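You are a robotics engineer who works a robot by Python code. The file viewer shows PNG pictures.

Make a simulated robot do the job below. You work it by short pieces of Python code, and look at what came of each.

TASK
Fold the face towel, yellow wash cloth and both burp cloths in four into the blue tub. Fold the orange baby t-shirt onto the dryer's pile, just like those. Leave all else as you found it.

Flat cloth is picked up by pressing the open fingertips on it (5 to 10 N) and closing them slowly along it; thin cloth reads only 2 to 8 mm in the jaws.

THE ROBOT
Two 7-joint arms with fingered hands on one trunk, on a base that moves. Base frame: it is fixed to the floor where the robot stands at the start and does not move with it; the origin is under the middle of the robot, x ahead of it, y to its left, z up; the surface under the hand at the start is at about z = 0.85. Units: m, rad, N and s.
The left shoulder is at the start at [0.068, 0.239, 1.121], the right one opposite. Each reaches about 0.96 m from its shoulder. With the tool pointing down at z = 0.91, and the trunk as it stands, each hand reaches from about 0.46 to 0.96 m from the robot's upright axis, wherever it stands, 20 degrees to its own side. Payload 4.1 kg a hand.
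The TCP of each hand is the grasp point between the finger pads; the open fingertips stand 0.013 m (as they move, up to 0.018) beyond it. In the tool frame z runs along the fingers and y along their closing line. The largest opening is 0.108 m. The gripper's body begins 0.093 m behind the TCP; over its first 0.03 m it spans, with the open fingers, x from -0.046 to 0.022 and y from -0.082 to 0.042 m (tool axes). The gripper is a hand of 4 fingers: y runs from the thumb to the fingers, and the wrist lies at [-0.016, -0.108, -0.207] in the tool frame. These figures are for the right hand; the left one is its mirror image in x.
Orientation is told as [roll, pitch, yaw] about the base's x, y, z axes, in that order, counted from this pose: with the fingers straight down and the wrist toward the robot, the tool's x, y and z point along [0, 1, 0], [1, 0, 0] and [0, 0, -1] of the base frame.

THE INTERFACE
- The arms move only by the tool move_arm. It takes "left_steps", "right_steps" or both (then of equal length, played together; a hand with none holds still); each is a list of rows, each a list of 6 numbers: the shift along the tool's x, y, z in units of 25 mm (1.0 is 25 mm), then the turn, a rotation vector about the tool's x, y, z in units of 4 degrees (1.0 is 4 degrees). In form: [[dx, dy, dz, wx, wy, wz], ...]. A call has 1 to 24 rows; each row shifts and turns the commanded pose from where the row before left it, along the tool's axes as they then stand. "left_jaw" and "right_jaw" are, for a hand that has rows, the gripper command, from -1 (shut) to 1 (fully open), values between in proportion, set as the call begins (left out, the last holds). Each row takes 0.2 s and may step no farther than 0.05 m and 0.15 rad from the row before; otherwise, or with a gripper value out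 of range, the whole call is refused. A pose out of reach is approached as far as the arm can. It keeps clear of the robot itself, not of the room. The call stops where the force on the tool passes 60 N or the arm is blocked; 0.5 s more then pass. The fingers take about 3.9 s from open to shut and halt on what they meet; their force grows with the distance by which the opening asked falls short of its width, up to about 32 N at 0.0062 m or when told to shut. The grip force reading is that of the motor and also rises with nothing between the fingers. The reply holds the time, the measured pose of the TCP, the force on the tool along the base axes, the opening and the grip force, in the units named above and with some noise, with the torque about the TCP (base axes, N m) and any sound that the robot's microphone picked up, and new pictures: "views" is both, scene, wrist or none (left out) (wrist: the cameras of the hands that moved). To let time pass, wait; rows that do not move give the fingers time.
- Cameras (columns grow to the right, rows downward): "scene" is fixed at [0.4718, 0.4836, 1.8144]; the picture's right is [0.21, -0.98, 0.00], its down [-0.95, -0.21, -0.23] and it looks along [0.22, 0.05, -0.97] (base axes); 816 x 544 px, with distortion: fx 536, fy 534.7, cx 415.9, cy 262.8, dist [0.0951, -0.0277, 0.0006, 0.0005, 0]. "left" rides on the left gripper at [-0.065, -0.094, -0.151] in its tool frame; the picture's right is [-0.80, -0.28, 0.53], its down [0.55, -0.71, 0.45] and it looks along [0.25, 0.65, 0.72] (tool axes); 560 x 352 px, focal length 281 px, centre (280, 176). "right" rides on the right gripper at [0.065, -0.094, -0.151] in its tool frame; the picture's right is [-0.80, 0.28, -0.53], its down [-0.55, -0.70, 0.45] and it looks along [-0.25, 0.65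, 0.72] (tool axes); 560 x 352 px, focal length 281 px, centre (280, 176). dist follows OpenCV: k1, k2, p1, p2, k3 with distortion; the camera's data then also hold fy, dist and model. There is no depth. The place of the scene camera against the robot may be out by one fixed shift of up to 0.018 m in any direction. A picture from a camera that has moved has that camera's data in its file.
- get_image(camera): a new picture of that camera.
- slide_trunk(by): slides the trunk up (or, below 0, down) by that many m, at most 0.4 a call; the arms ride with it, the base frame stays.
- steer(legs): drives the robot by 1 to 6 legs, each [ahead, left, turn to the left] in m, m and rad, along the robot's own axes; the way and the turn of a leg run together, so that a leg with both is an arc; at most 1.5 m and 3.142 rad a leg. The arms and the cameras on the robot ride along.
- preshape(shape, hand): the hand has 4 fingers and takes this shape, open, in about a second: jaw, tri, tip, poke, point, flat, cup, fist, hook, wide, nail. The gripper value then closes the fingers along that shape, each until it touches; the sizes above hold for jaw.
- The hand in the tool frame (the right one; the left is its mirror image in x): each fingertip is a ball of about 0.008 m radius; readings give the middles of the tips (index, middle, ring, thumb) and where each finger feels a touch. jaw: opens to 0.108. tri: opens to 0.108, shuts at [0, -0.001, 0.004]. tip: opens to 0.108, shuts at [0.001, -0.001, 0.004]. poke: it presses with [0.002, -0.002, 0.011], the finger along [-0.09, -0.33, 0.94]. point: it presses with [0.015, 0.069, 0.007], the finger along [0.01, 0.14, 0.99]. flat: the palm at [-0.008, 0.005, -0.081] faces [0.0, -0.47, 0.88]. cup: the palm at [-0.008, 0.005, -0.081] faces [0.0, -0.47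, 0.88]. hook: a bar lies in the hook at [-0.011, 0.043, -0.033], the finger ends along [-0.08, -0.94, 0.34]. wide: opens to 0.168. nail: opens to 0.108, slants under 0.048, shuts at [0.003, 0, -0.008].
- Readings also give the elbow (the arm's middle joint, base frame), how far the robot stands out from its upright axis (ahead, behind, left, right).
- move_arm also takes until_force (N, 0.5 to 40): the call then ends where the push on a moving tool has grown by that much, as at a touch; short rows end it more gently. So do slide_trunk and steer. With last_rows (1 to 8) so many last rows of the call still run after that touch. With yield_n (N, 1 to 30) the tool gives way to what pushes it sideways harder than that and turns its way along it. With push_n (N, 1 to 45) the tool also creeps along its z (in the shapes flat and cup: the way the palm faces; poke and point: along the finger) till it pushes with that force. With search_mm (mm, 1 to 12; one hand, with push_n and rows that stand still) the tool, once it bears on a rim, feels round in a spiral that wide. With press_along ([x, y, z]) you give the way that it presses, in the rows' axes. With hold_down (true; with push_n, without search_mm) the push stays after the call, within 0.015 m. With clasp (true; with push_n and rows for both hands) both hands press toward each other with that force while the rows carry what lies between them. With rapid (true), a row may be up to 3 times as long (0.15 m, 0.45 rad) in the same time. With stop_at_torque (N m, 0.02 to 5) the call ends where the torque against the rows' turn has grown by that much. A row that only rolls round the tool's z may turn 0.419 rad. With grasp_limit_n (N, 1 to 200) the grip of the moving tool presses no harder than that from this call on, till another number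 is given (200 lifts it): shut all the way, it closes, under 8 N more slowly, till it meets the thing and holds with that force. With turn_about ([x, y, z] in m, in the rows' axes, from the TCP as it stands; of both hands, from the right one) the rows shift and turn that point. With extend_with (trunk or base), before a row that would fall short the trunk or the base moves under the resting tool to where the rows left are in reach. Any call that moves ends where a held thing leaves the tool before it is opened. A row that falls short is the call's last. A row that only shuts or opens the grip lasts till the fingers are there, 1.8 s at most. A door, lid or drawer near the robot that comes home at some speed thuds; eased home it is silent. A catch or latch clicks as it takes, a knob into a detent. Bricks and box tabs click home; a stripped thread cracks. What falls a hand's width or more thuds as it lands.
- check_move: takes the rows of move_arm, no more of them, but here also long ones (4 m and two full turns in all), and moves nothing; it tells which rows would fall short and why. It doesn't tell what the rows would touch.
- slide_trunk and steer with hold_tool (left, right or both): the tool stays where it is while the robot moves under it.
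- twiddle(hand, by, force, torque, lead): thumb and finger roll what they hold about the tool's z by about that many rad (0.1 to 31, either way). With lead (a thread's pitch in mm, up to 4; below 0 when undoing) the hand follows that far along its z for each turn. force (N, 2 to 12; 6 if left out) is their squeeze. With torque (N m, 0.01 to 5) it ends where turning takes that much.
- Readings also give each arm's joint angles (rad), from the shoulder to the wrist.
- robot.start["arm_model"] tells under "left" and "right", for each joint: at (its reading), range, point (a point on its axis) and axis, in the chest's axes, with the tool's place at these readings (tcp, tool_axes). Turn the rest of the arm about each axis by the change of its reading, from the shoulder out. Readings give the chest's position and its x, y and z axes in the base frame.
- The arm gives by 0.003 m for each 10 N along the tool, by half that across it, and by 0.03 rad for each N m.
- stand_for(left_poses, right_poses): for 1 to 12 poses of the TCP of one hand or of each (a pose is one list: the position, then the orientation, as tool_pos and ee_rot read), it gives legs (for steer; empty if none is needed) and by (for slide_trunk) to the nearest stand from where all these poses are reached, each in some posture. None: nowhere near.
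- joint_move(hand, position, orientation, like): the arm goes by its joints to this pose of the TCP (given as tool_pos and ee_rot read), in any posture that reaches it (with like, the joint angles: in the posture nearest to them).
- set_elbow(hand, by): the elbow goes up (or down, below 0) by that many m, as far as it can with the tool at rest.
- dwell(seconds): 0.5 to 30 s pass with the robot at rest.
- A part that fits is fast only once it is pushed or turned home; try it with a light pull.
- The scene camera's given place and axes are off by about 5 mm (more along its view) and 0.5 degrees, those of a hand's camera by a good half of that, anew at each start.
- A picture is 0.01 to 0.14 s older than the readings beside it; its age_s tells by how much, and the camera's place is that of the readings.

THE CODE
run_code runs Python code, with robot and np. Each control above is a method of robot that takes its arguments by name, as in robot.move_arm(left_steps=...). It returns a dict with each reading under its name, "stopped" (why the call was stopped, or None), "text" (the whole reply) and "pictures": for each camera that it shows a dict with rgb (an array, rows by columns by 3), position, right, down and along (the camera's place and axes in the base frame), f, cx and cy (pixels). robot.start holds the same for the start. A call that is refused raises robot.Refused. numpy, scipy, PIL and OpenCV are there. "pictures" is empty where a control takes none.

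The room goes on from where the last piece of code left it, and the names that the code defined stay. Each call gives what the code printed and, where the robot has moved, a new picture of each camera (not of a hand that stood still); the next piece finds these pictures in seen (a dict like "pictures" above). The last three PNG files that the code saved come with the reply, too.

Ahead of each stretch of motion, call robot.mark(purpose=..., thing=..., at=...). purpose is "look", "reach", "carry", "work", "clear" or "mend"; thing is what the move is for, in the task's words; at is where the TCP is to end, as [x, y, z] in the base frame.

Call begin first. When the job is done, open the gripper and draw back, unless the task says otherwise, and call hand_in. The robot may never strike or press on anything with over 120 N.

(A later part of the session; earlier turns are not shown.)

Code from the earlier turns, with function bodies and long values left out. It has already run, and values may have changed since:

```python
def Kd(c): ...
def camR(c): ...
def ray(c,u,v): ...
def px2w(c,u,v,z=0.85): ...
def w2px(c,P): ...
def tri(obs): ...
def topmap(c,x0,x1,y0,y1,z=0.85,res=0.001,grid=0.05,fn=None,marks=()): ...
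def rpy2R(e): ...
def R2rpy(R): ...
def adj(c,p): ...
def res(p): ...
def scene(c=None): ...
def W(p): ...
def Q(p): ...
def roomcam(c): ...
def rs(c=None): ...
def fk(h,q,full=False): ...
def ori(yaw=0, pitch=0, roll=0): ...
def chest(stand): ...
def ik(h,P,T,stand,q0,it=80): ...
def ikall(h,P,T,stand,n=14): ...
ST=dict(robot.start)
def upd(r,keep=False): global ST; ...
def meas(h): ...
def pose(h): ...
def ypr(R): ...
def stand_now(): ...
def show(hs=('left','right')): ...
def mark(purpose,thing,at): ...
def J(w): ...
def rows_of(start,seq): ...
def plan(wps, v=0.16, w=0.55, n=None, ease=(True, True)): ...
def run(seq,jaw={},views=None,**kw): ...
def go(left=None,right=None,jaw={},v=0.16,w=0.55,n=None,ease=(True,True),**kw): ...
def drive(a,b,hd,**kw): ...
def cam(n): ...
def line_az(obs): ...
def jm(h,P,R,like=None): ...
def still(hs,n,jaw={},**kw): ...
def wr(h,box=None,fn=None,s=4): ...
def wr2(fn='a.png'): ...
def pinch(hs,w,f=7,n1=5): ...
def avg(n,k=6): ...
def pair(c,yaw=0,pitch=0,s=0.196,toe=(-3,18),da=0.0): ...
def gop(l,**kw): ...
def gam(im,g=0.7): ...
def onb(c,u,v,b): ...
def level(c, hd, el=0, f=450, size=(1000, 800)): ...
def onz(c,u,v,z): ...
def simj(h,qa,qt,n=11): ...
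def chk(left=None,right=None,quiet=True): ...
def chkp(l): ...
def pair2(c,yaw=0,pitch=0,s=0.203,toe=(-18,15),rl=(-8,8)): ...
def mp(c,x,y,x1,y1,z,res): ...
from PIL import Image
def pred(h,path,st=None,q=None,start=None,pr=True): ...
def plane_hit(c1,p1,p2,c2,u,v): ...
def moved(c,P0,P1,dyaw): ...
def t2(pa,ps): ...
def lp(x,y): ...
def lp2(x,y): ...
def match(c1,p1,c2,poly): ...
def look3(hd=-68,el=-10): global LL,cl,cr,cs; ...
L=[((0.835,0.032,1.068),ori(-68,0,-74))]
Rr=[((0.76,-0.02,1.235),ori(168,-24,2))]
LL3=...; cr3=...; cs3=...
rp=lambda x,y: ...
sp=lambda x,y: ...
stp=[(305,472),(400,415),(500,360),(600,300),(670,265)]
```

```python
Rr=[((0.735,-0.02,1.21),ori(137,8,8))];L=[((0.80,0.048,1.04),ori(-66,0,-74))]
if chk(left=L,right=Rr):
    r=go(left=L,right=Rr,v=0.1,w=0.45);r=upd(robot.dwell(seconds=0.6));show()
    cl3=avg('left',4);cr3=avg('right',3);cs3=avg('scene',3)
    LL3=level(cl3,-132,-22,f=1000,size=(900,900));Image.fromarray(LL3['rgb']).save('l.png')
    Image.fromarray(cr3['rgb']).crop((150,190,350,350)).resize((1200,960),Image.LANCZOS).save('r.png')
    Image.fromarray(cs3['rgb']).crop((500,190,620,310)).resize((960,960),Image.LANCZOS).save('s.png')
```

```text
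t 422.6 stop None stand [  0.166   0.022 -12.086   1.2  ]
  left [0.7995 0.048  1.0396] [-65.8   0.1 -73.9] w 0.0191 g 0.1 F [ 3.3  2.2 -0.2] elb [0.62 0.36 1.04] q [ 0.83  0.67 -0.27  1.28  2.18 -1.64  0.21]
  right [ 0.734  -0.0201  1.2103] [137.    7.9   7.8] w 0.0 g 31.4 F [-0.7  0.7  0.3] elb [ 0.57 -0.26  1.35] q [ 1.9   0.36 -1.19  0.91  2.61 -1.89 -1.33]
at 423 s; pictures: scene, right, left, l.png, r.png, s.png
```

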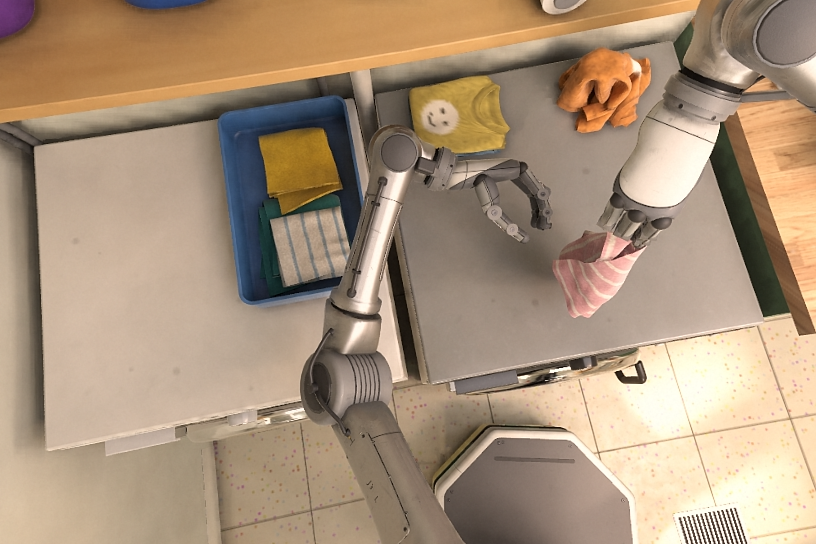

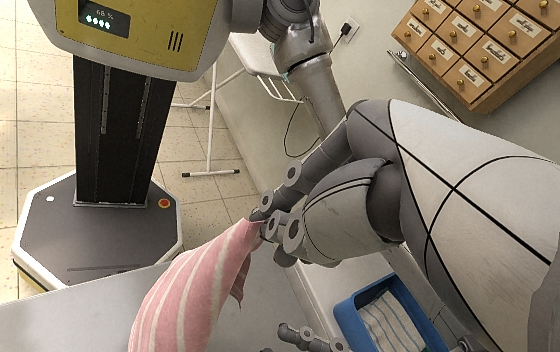

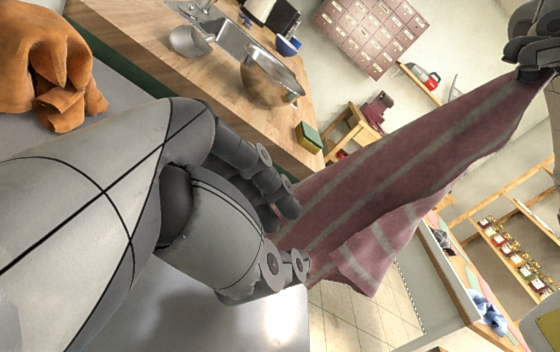

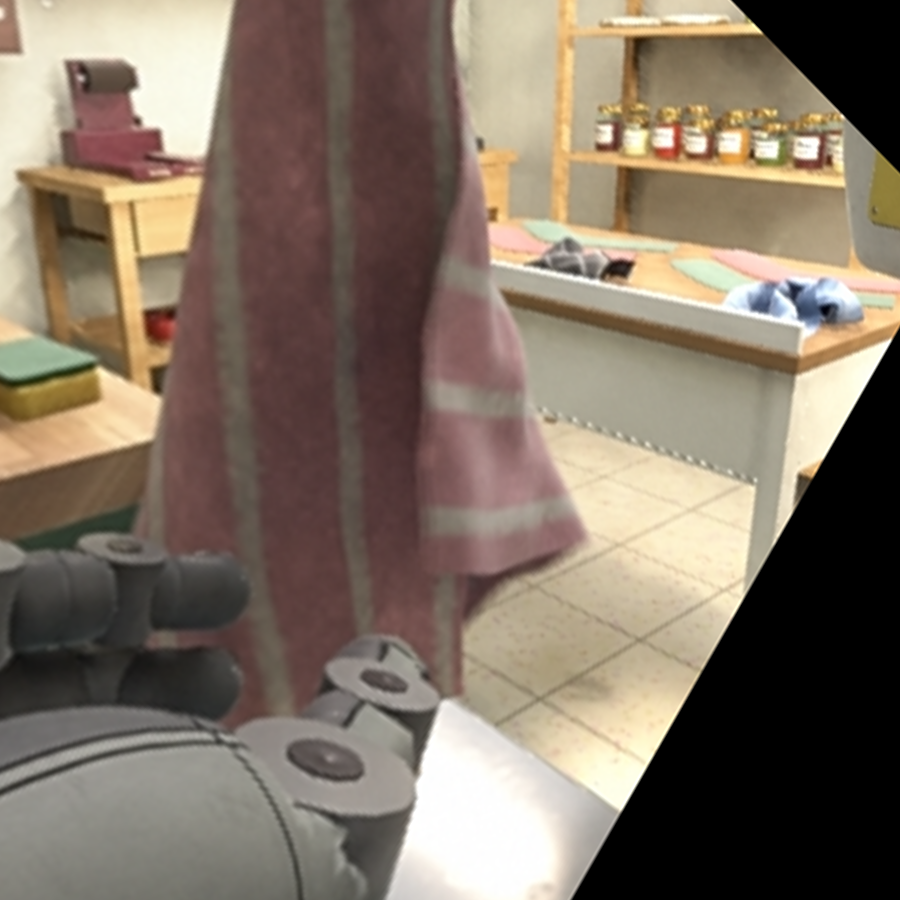

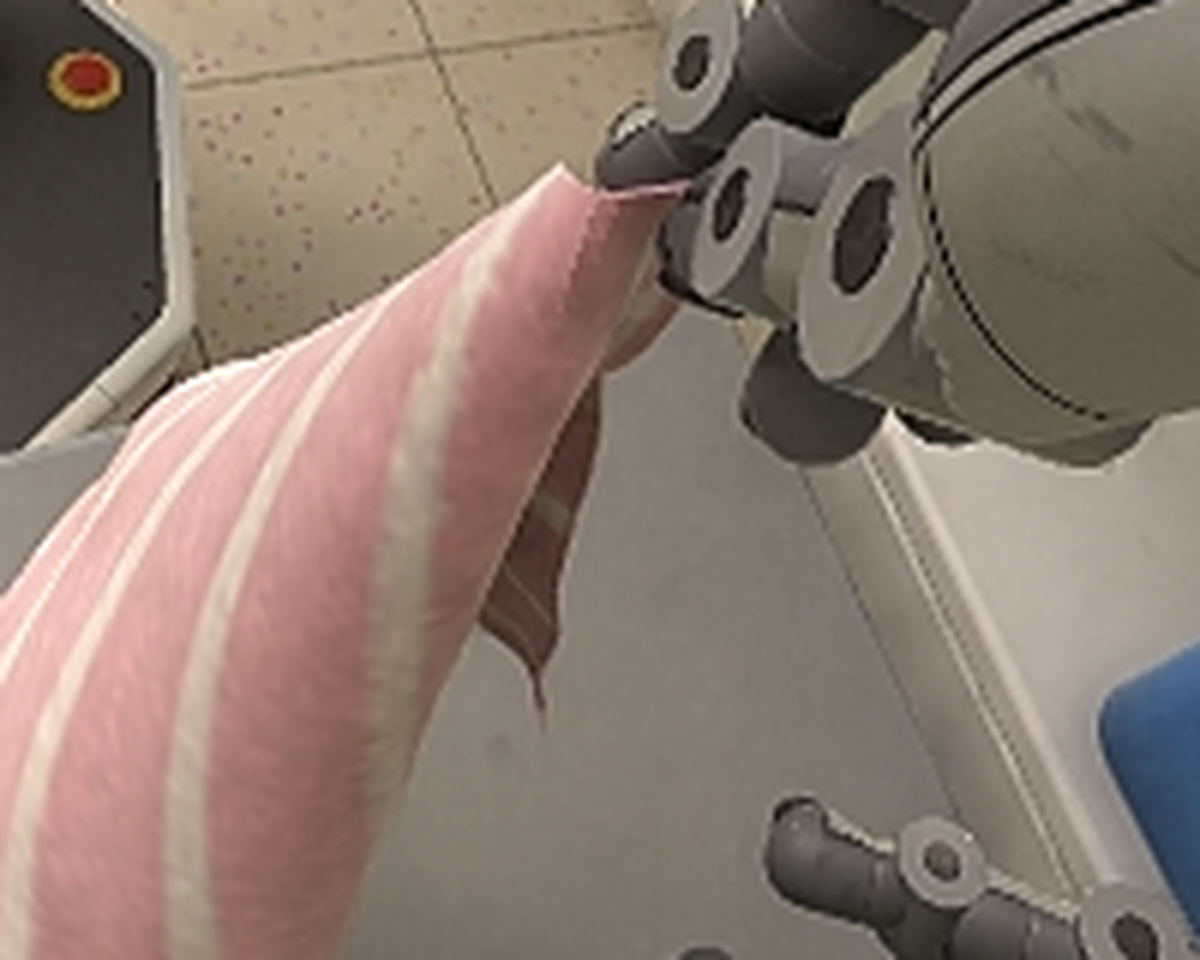

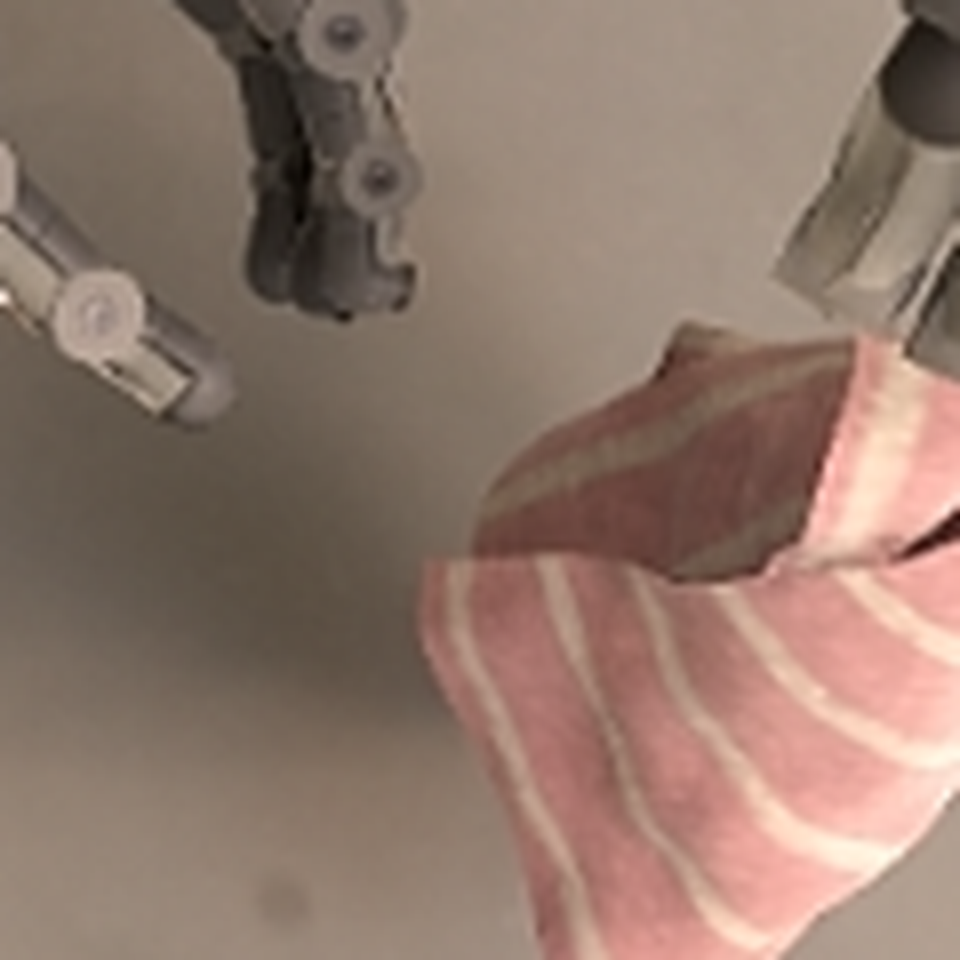

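```python
cl3=avg('left',4);cr3=avg('right',3);cs3=avg('scene',3)
LL3=level(cl3,-132,-22,f=1000,size=(900,900));Image.fromarray(LL3['rgb']).save('l.png')
Image.fromarray(cr3['rgb']).crop((150,190,350,350)).resize((1200,960),Image.LANCZOS).save('r.png')
Image.fromarray(cs3['rgb']).crop((500,190,620,310)).resize((960,960),Image.LANCZOS).save('s.png')
rp=lambda x,y:(150+x/6,190+y/6);sp=lambda x,y:(500+x/8,190+y/8)
print(tri([(LL3,422,572),(cr3,*rp(543,730))]),tri([(LL3,422,572),(cs3,*sp(427,562))]))
stp=[(460,565),(458,620),(490,690),(520,770),(570,880)]
for p in ((432,521),(470,522),(520,518)): print('A stripe',match(LL3,p,cs3,[sp(*q) for q in stp]))
stp=[(485,510),(560,465),(650,425),(760,380),(850,355)]
for p in ((362,600),(352,520),(346,420),(342,280)): print('behind',match(LL3,p,cs3,[sp(*q) for q in stp]))
```

```text
(array([0.7453, 0.0256, 1.0274]), [0.003458143412239026, 0.0034581434122390453]) (array([0.7446, 0.0259, 1.0299]), [0.002686069379385624, 0.00268606937938568])
A stripe (array([0.7352, 0.0225, 1.0378]), 0.0, array([557., 266.]))
A stripe (array([0.7182, 0.0178, 1.0303]), 0.0, array([562., 278.]))
A stripe (array([0.6923, 0.0108, 1.0205]), 0.0, array([569., 295.]))
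behind (array([0.7532, 0.0109, 1.0198]), 0.0043, array([561., 254.]))
behind (array([0.7524, 0.0135, 1.0405]), 0.0001, array([561., 254.]))
behind (array([0.7514, 0.0114, 1.0647]), 0.0001, array([567., 250.]))
behind (array([0.749 , 0.0087, 1.0962]), 0.0001, array([576., 246.]))
at 423 s; pictures: l.png, r.png, s.png
```

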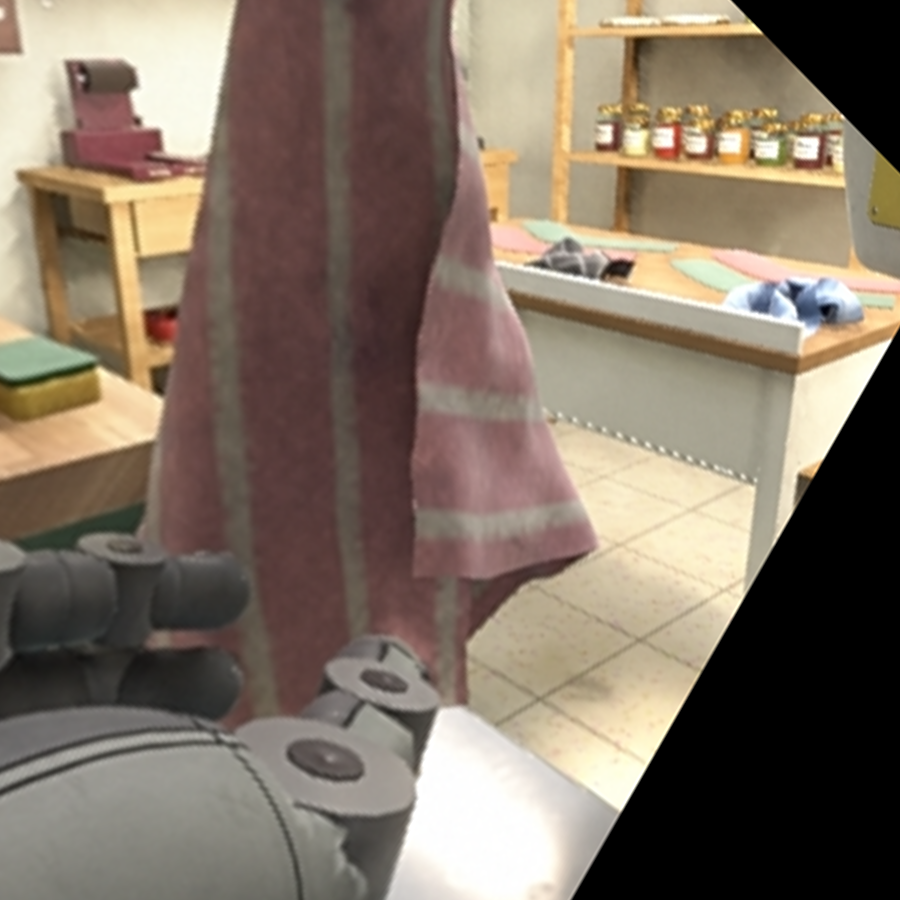

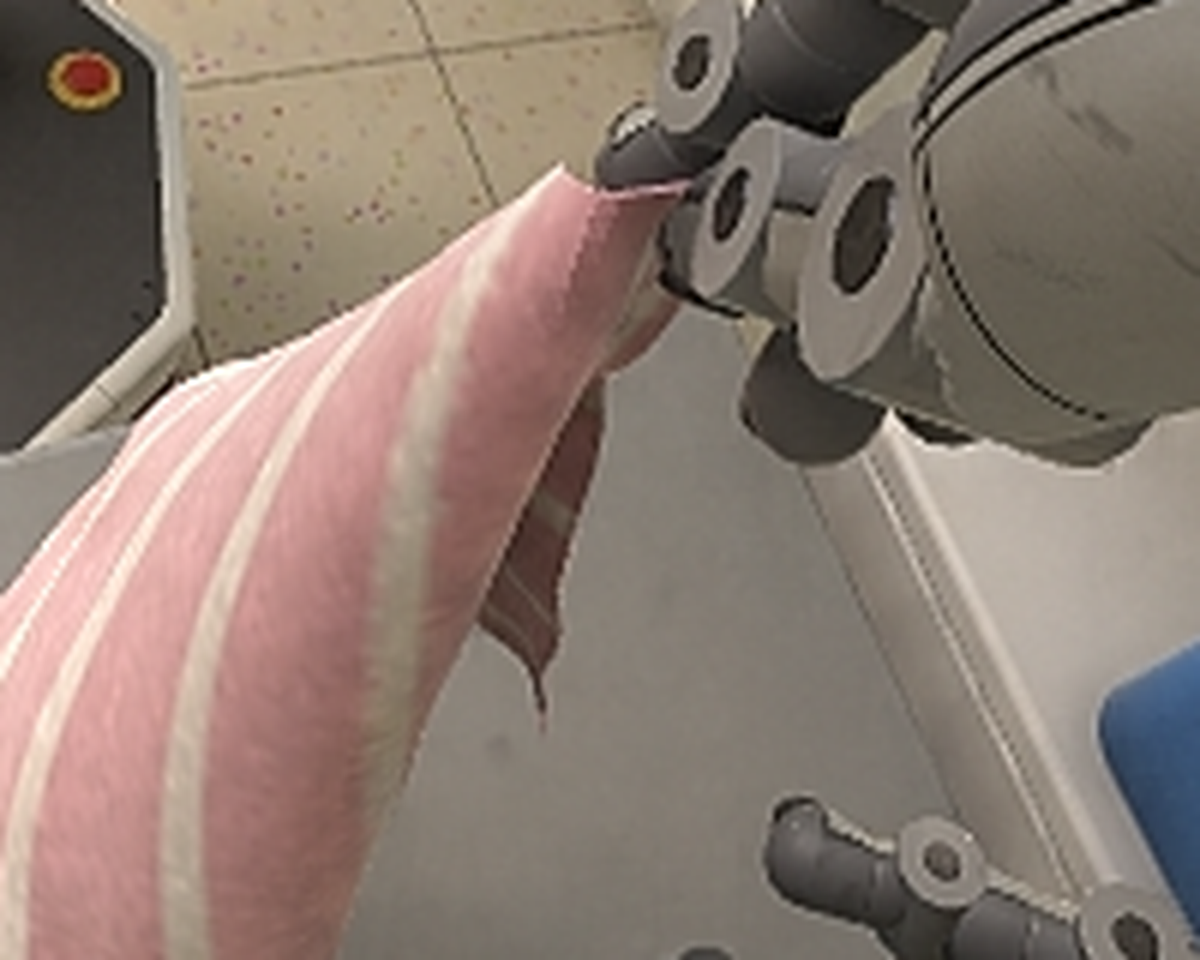

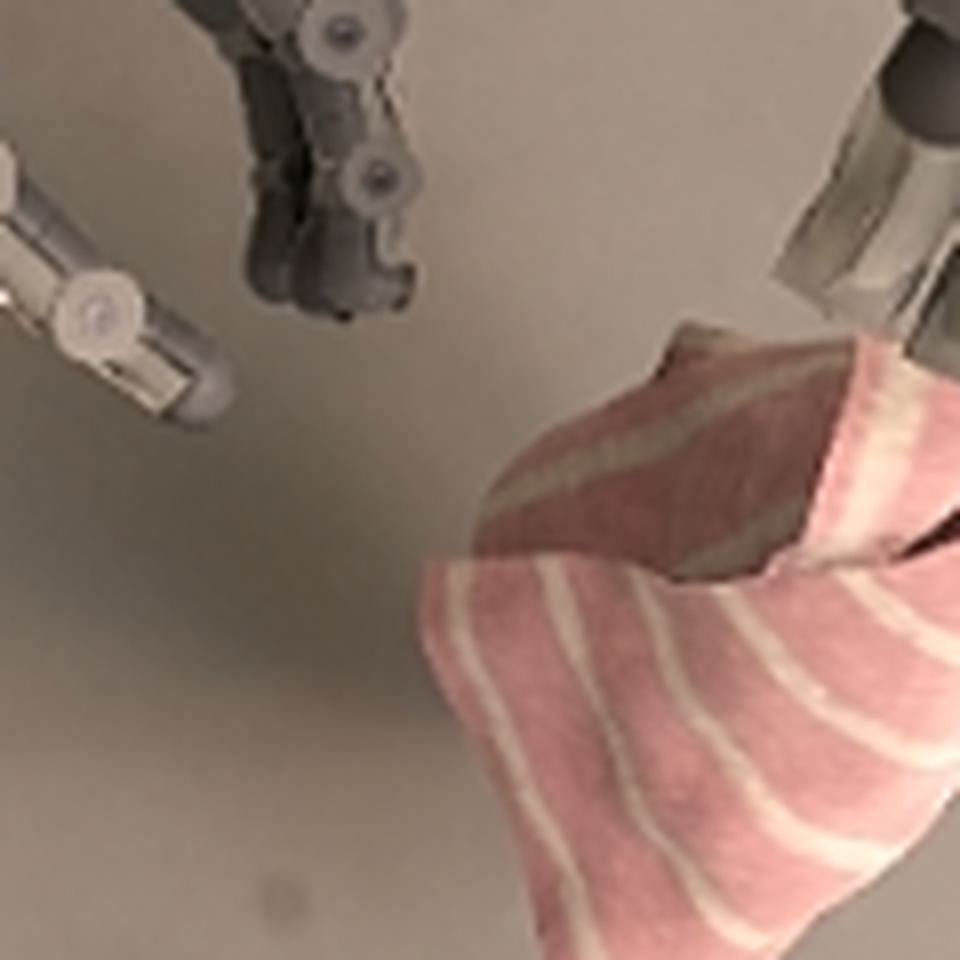

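```python
P,R=meas('left')
print([np.round((w2px(cs3,P+R@np.array(t))[0]-[500,190])*8) for t in ST['left_fingertips']])
Rg=ori(-70,0,-74);Pg=np.array([0.728,0.0255,1.045])
L=[((0.765,0.033,1.047),Rg),(Pg,Rg)]
if chk(left=L):
    mark('mend','pink burp cloth',Pg)
    r=go(left=L,v=0.06);show(['left'])
a=wr('left',(210,130,430,350));b=Image.fromarray(cam('scene')['rgb']).crop((500,190,620,310)).resize((880,880),Image.LANCZOS)
im=Image.new('RGB',(1760,880));im.paste(a,(0,0));im.paste(b,(880,0));im.save('a.png')
wr('right',(150,152,350,352),'r.png')
```

```text
[array([354., 268.]), array([313., 275.]), array([266., 258.]), array([170., 371.])]
t 425.5 stop None stand [  0.166   0.022 -12.086   1.201]
  left [0.7281 0.0252 1.0457] [-69.8   0.1 -74.1] w 0.0191 g 0.0 F [ 4.5  2.5 -0.7] elb [0.6  0.38 1.01] q [ 0.73  0.7  -0.29  1.58  2.22 -1.54  0.32]
at 426 s; pictures: scene, left, a.png, r.png
```

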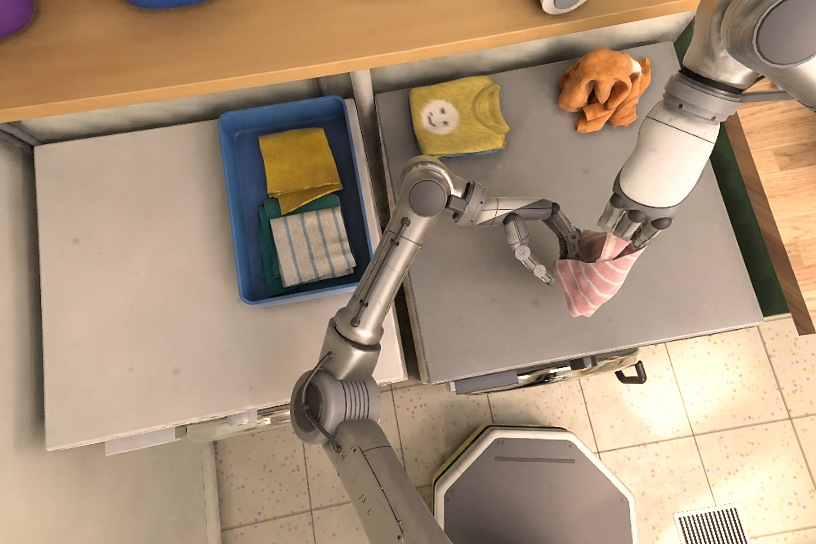

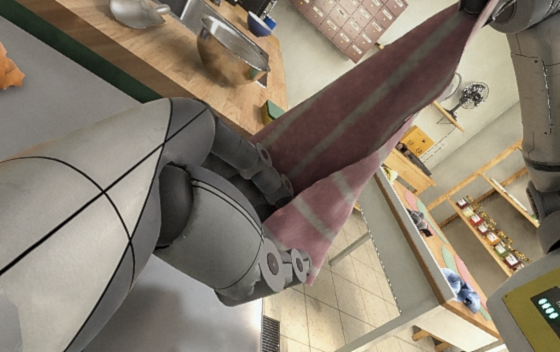

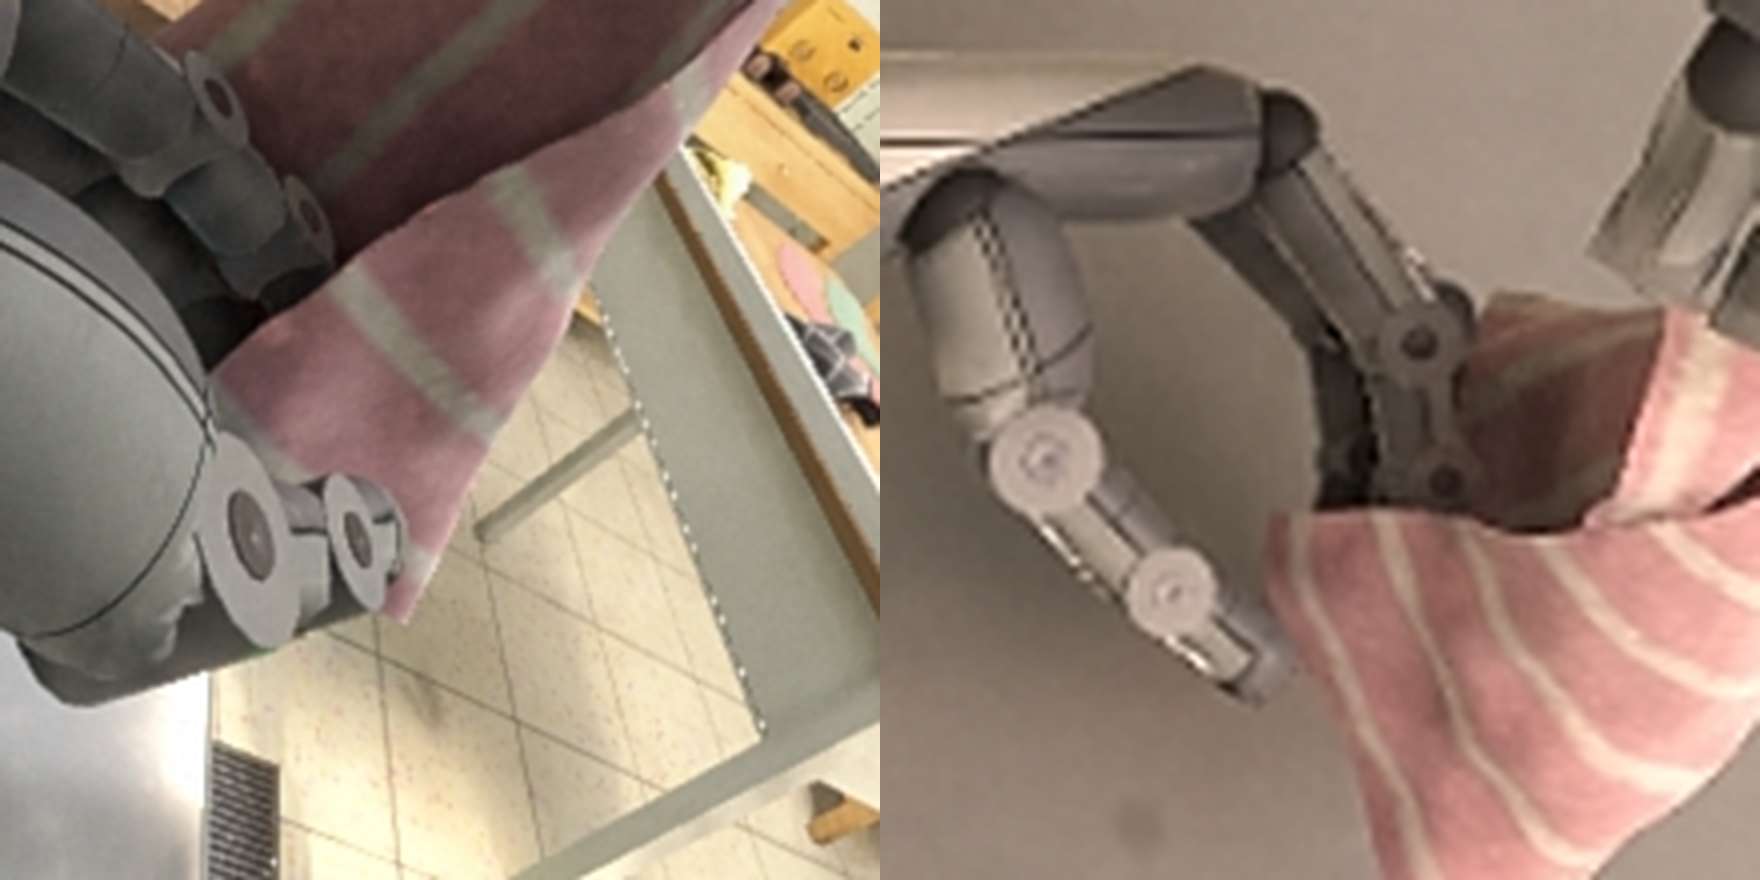

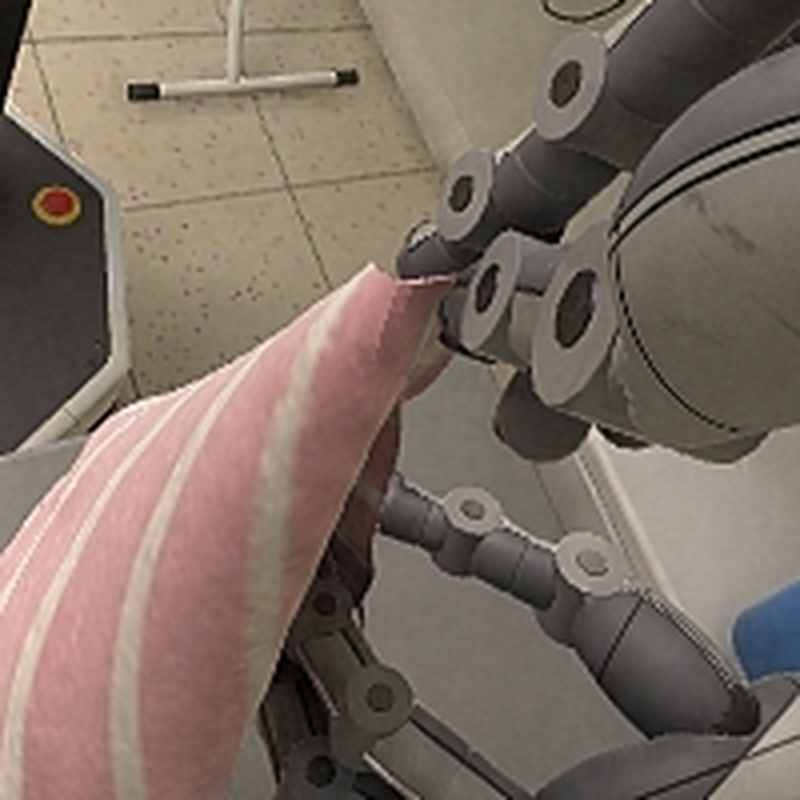

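```python
r=go(left=[(Pg-0.004*Rg[:,1],Rg)],jaw={'left':0},n=4);r=still(['left'],2);show(['left'])
pl,pr_=pair2((0.775,0.045,1.15),s=0.205,toe=(-20,18))
L=[((0.745,0.06,1.06),ori(-55,0,-62)),((0.76,0.10,1.085),ori(-40,0,-44)),((0.77,0.13,1.12),ori(-28,0,-25)),pl]
Rr=[((0.748,-0.025,1.20),ori(106,6,8)),((0.76,-0.033,1.185),ori(76,4,8)),((0.77,-0.045,1.168),ori(46,2,8)),pr_]
pred('left',L);pred('right',Rr)
print([round(float(np.linalg.norm(np.subtract(a[0],b[0]))),3) for a,b in zip(L,Rr)])
if chk(left=L,right=Rr):
    mark('work','pink burp cloth',pl[0])
    r=go(left=L,right=Rr,v=0.13,w=0.6);show()
    Image.fromarray(cam('right')['rgb']).resize((1120,704),Image.LANCZOS).save('r.png')
    Image.fromarray(cam('left')['rgb']).resize((1120,704),Image.LANCZOS).save('l.png')
    c2=cam('scene');Image.fromarray(c2['rgb']).crop((440,150,680,340)).resize((1200,950),Image.LANCZOS).save('s.png')
```

```text
t 427.8 stop None stand [  0.166   0.022 -12.086   1.201]
  left [0.7266 0.0291 1.0448] [-69.8   0.1 -74.1] w 0.0 g 32.6 F [ 3.8  2.5 -0.4] elb [0.59 0.38 1.01] q [ 0.72  0.7  -0.29  1.58  2.23 -1.54  0.32]
left [ 0.65  0.86 -0.24  1.81  2.05 -1.33  0.42] 0.0 elb [0.57 0.45 1.03] wr [0.84 0.26 1.14]
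left [ 0.62  1.07 -0.22  2.07  1.76 -1.19  0.66] 0.0 elb [0.55 0.5  1.08] wr [0.78 0.29 1.22]
left [ 0.73  1.22 -0.29  2.24  1.47 -1.28  0.93] 0.0 elb [0.55 0.52 1.14] wr [0.72 0.27 1.3 ]
left [ 0.95  1.26 -0.45  2.31  1.31 -1.53  1.08] 0.0 elb [0.58 0.51 1.19] wr [0.69 0.23 1.35]
right [ 1.89  0.58 -1.32  1.23  2.61 -1.41 -0.95] 0.0001 elb [ 0.55 -0.33  1.37] wr [ 0.83 -0.14  1.39]
right [ 1.99  0.75 -1.54  1.54  2.53 -0.92 -0.51] 0.0001 elb [ 0.51 -0.38  1.41] wr [ 0.77 -0.16  1.38]
right [ 2.28  0.75 -1.97  1.79  2.42 -0.46  0.07] 0.0001 elb [ 0.46 -0.35  1.49] wr [ 0.72 -0.16  1.37]
right [ 2.61  0.47 -2.41  1.89  2.58 -0.13  0.54] 0.0 elb [ 0.42 -0.21  1.55] wr [ 0.69 -0.13  1.35]
[0.164, 0.166, 0.181, 0.205]
t 433.1 stop None stand [  0.166   0.022 -12.086   1.2  ]
  left [0.7754 0.1473 1.1505] [-20.3  -0.2  -7.6] w 0.0 g 32.3 F [ 1.   0.1 -1. ] elb [0.57 0.51 1.2 ] q [ 0.96  1.26 -0.44  2.31  1.32 -1.54  1.07]
  right [ 0.775  -0.0579  1.1486] [18.2 -0.4  7.8] w 0.0 g 32.3 F [-1.6  1.   0.2] elb [ 0.42 -0.24  1.55] q [ 2.57  0.54 -2.4   1.96  2.   -0.12  1.04]
at 433 s; pictures: scene, right, left, r.png, l.png, s.png
```

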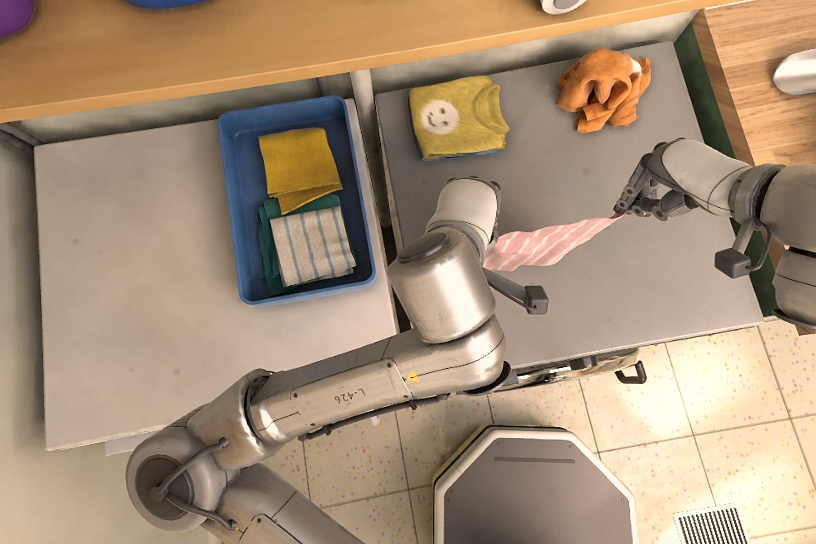

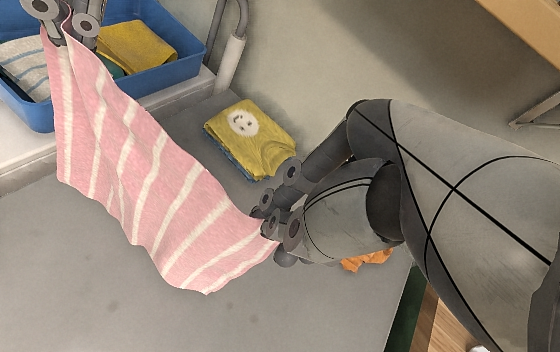

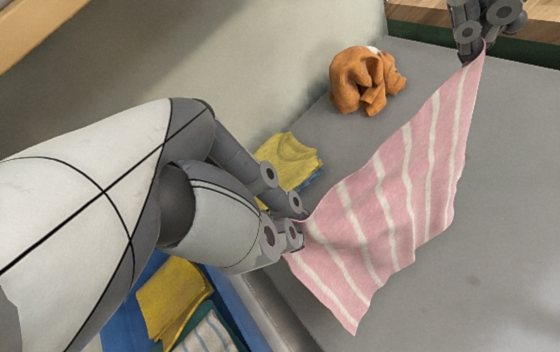

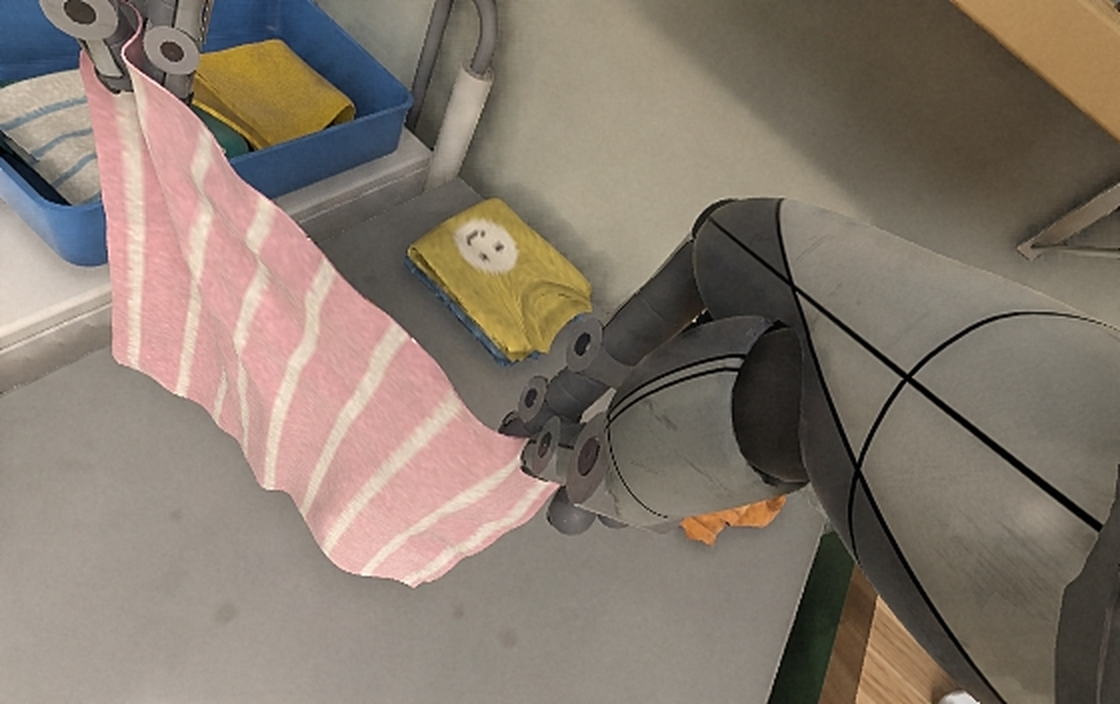

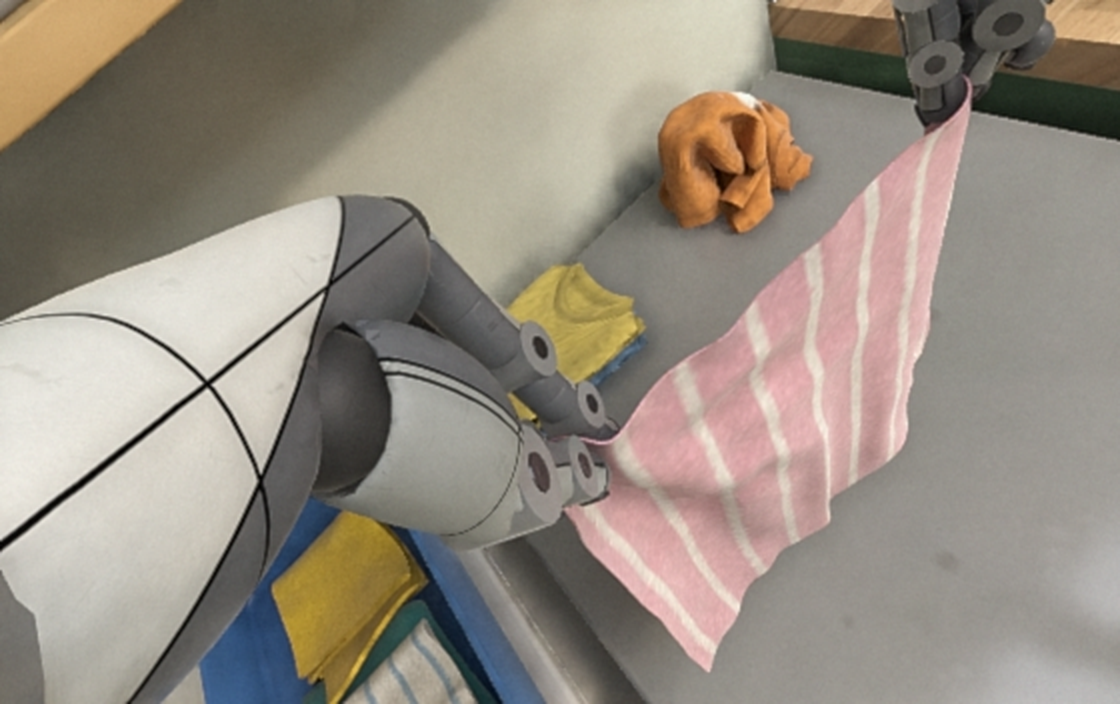

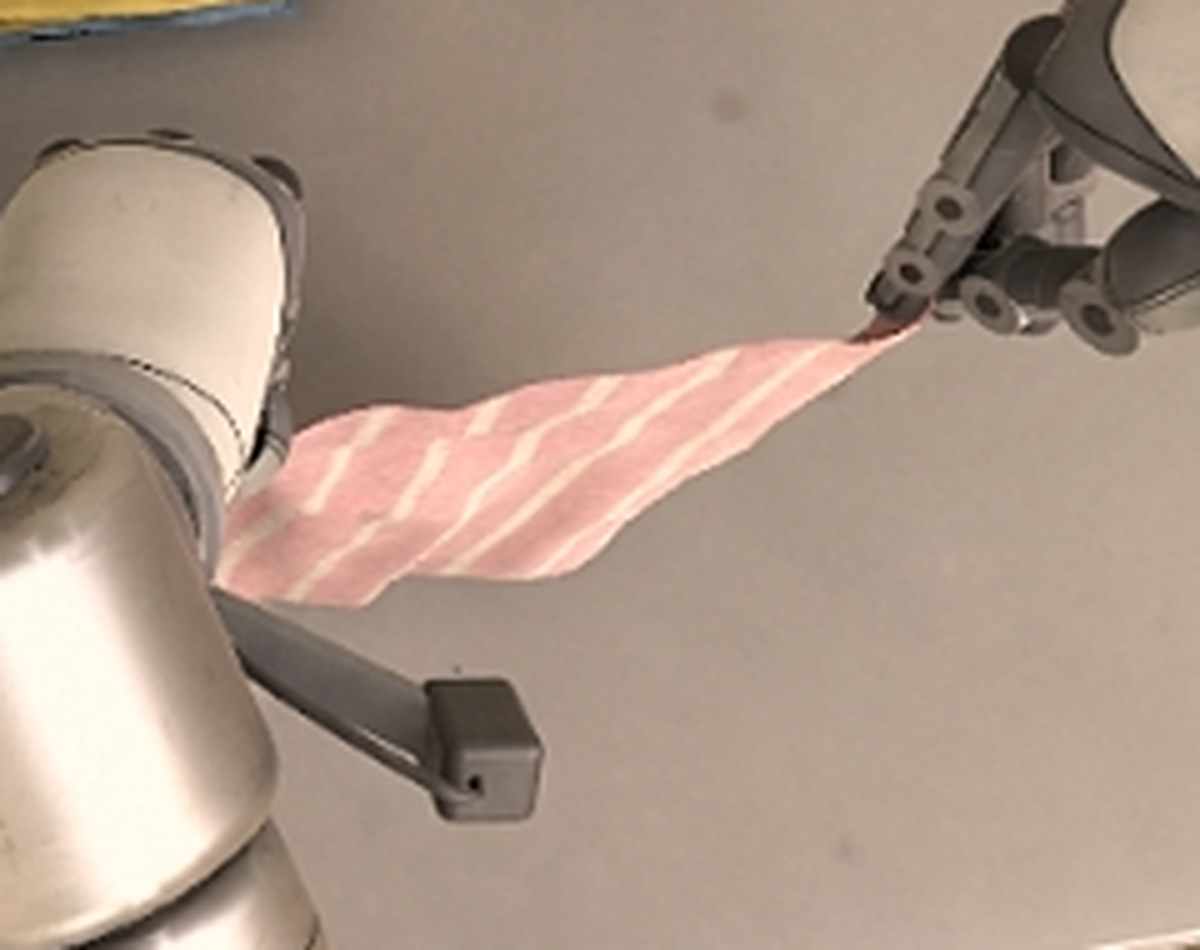

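```python
r=upd(robot.set_elbow(hand='right',by=-0.29));show()
cl=avg('left',3);cr=avg('right',3);cs=avg('scene',3)
Image.fromarray(cr['rgb']).crop((20,0,300,320)).resize((1120,1280),Image.LANCZOS).save('r.png')
Image.fromarray(cl['rgb']).crop((260,20,540,352)).resize((1120,1328),Image.LANCZOS).save('l.png')
```

```text
t 435.5 stop None stand [  0.166   0.022 -12.086   1.2  ]
  left [0.7753 0.1473 1.1506] [-20.3  -0.1  -7.6] w 0.0 g 32.3 F [ 2.8  0.1 -1.1] elb [0.57 0.51 1.2 ] q [ 0.95  1.26 -0.44  2.31  1.32 -1.54  1.07]
  right [ 0.7751 -0.0578  1.1488] [18.1 -0.3  7.9] w 0.0 g 32.4 F [-0.7 -1.3 -0.1] elb [ 0.53 -0.43  1.26] q [ 1.53  0.72 -1.04  1.98  1.24 -1.33  1.12]
at 436 s; pictures: scene, r.png, l.png
```

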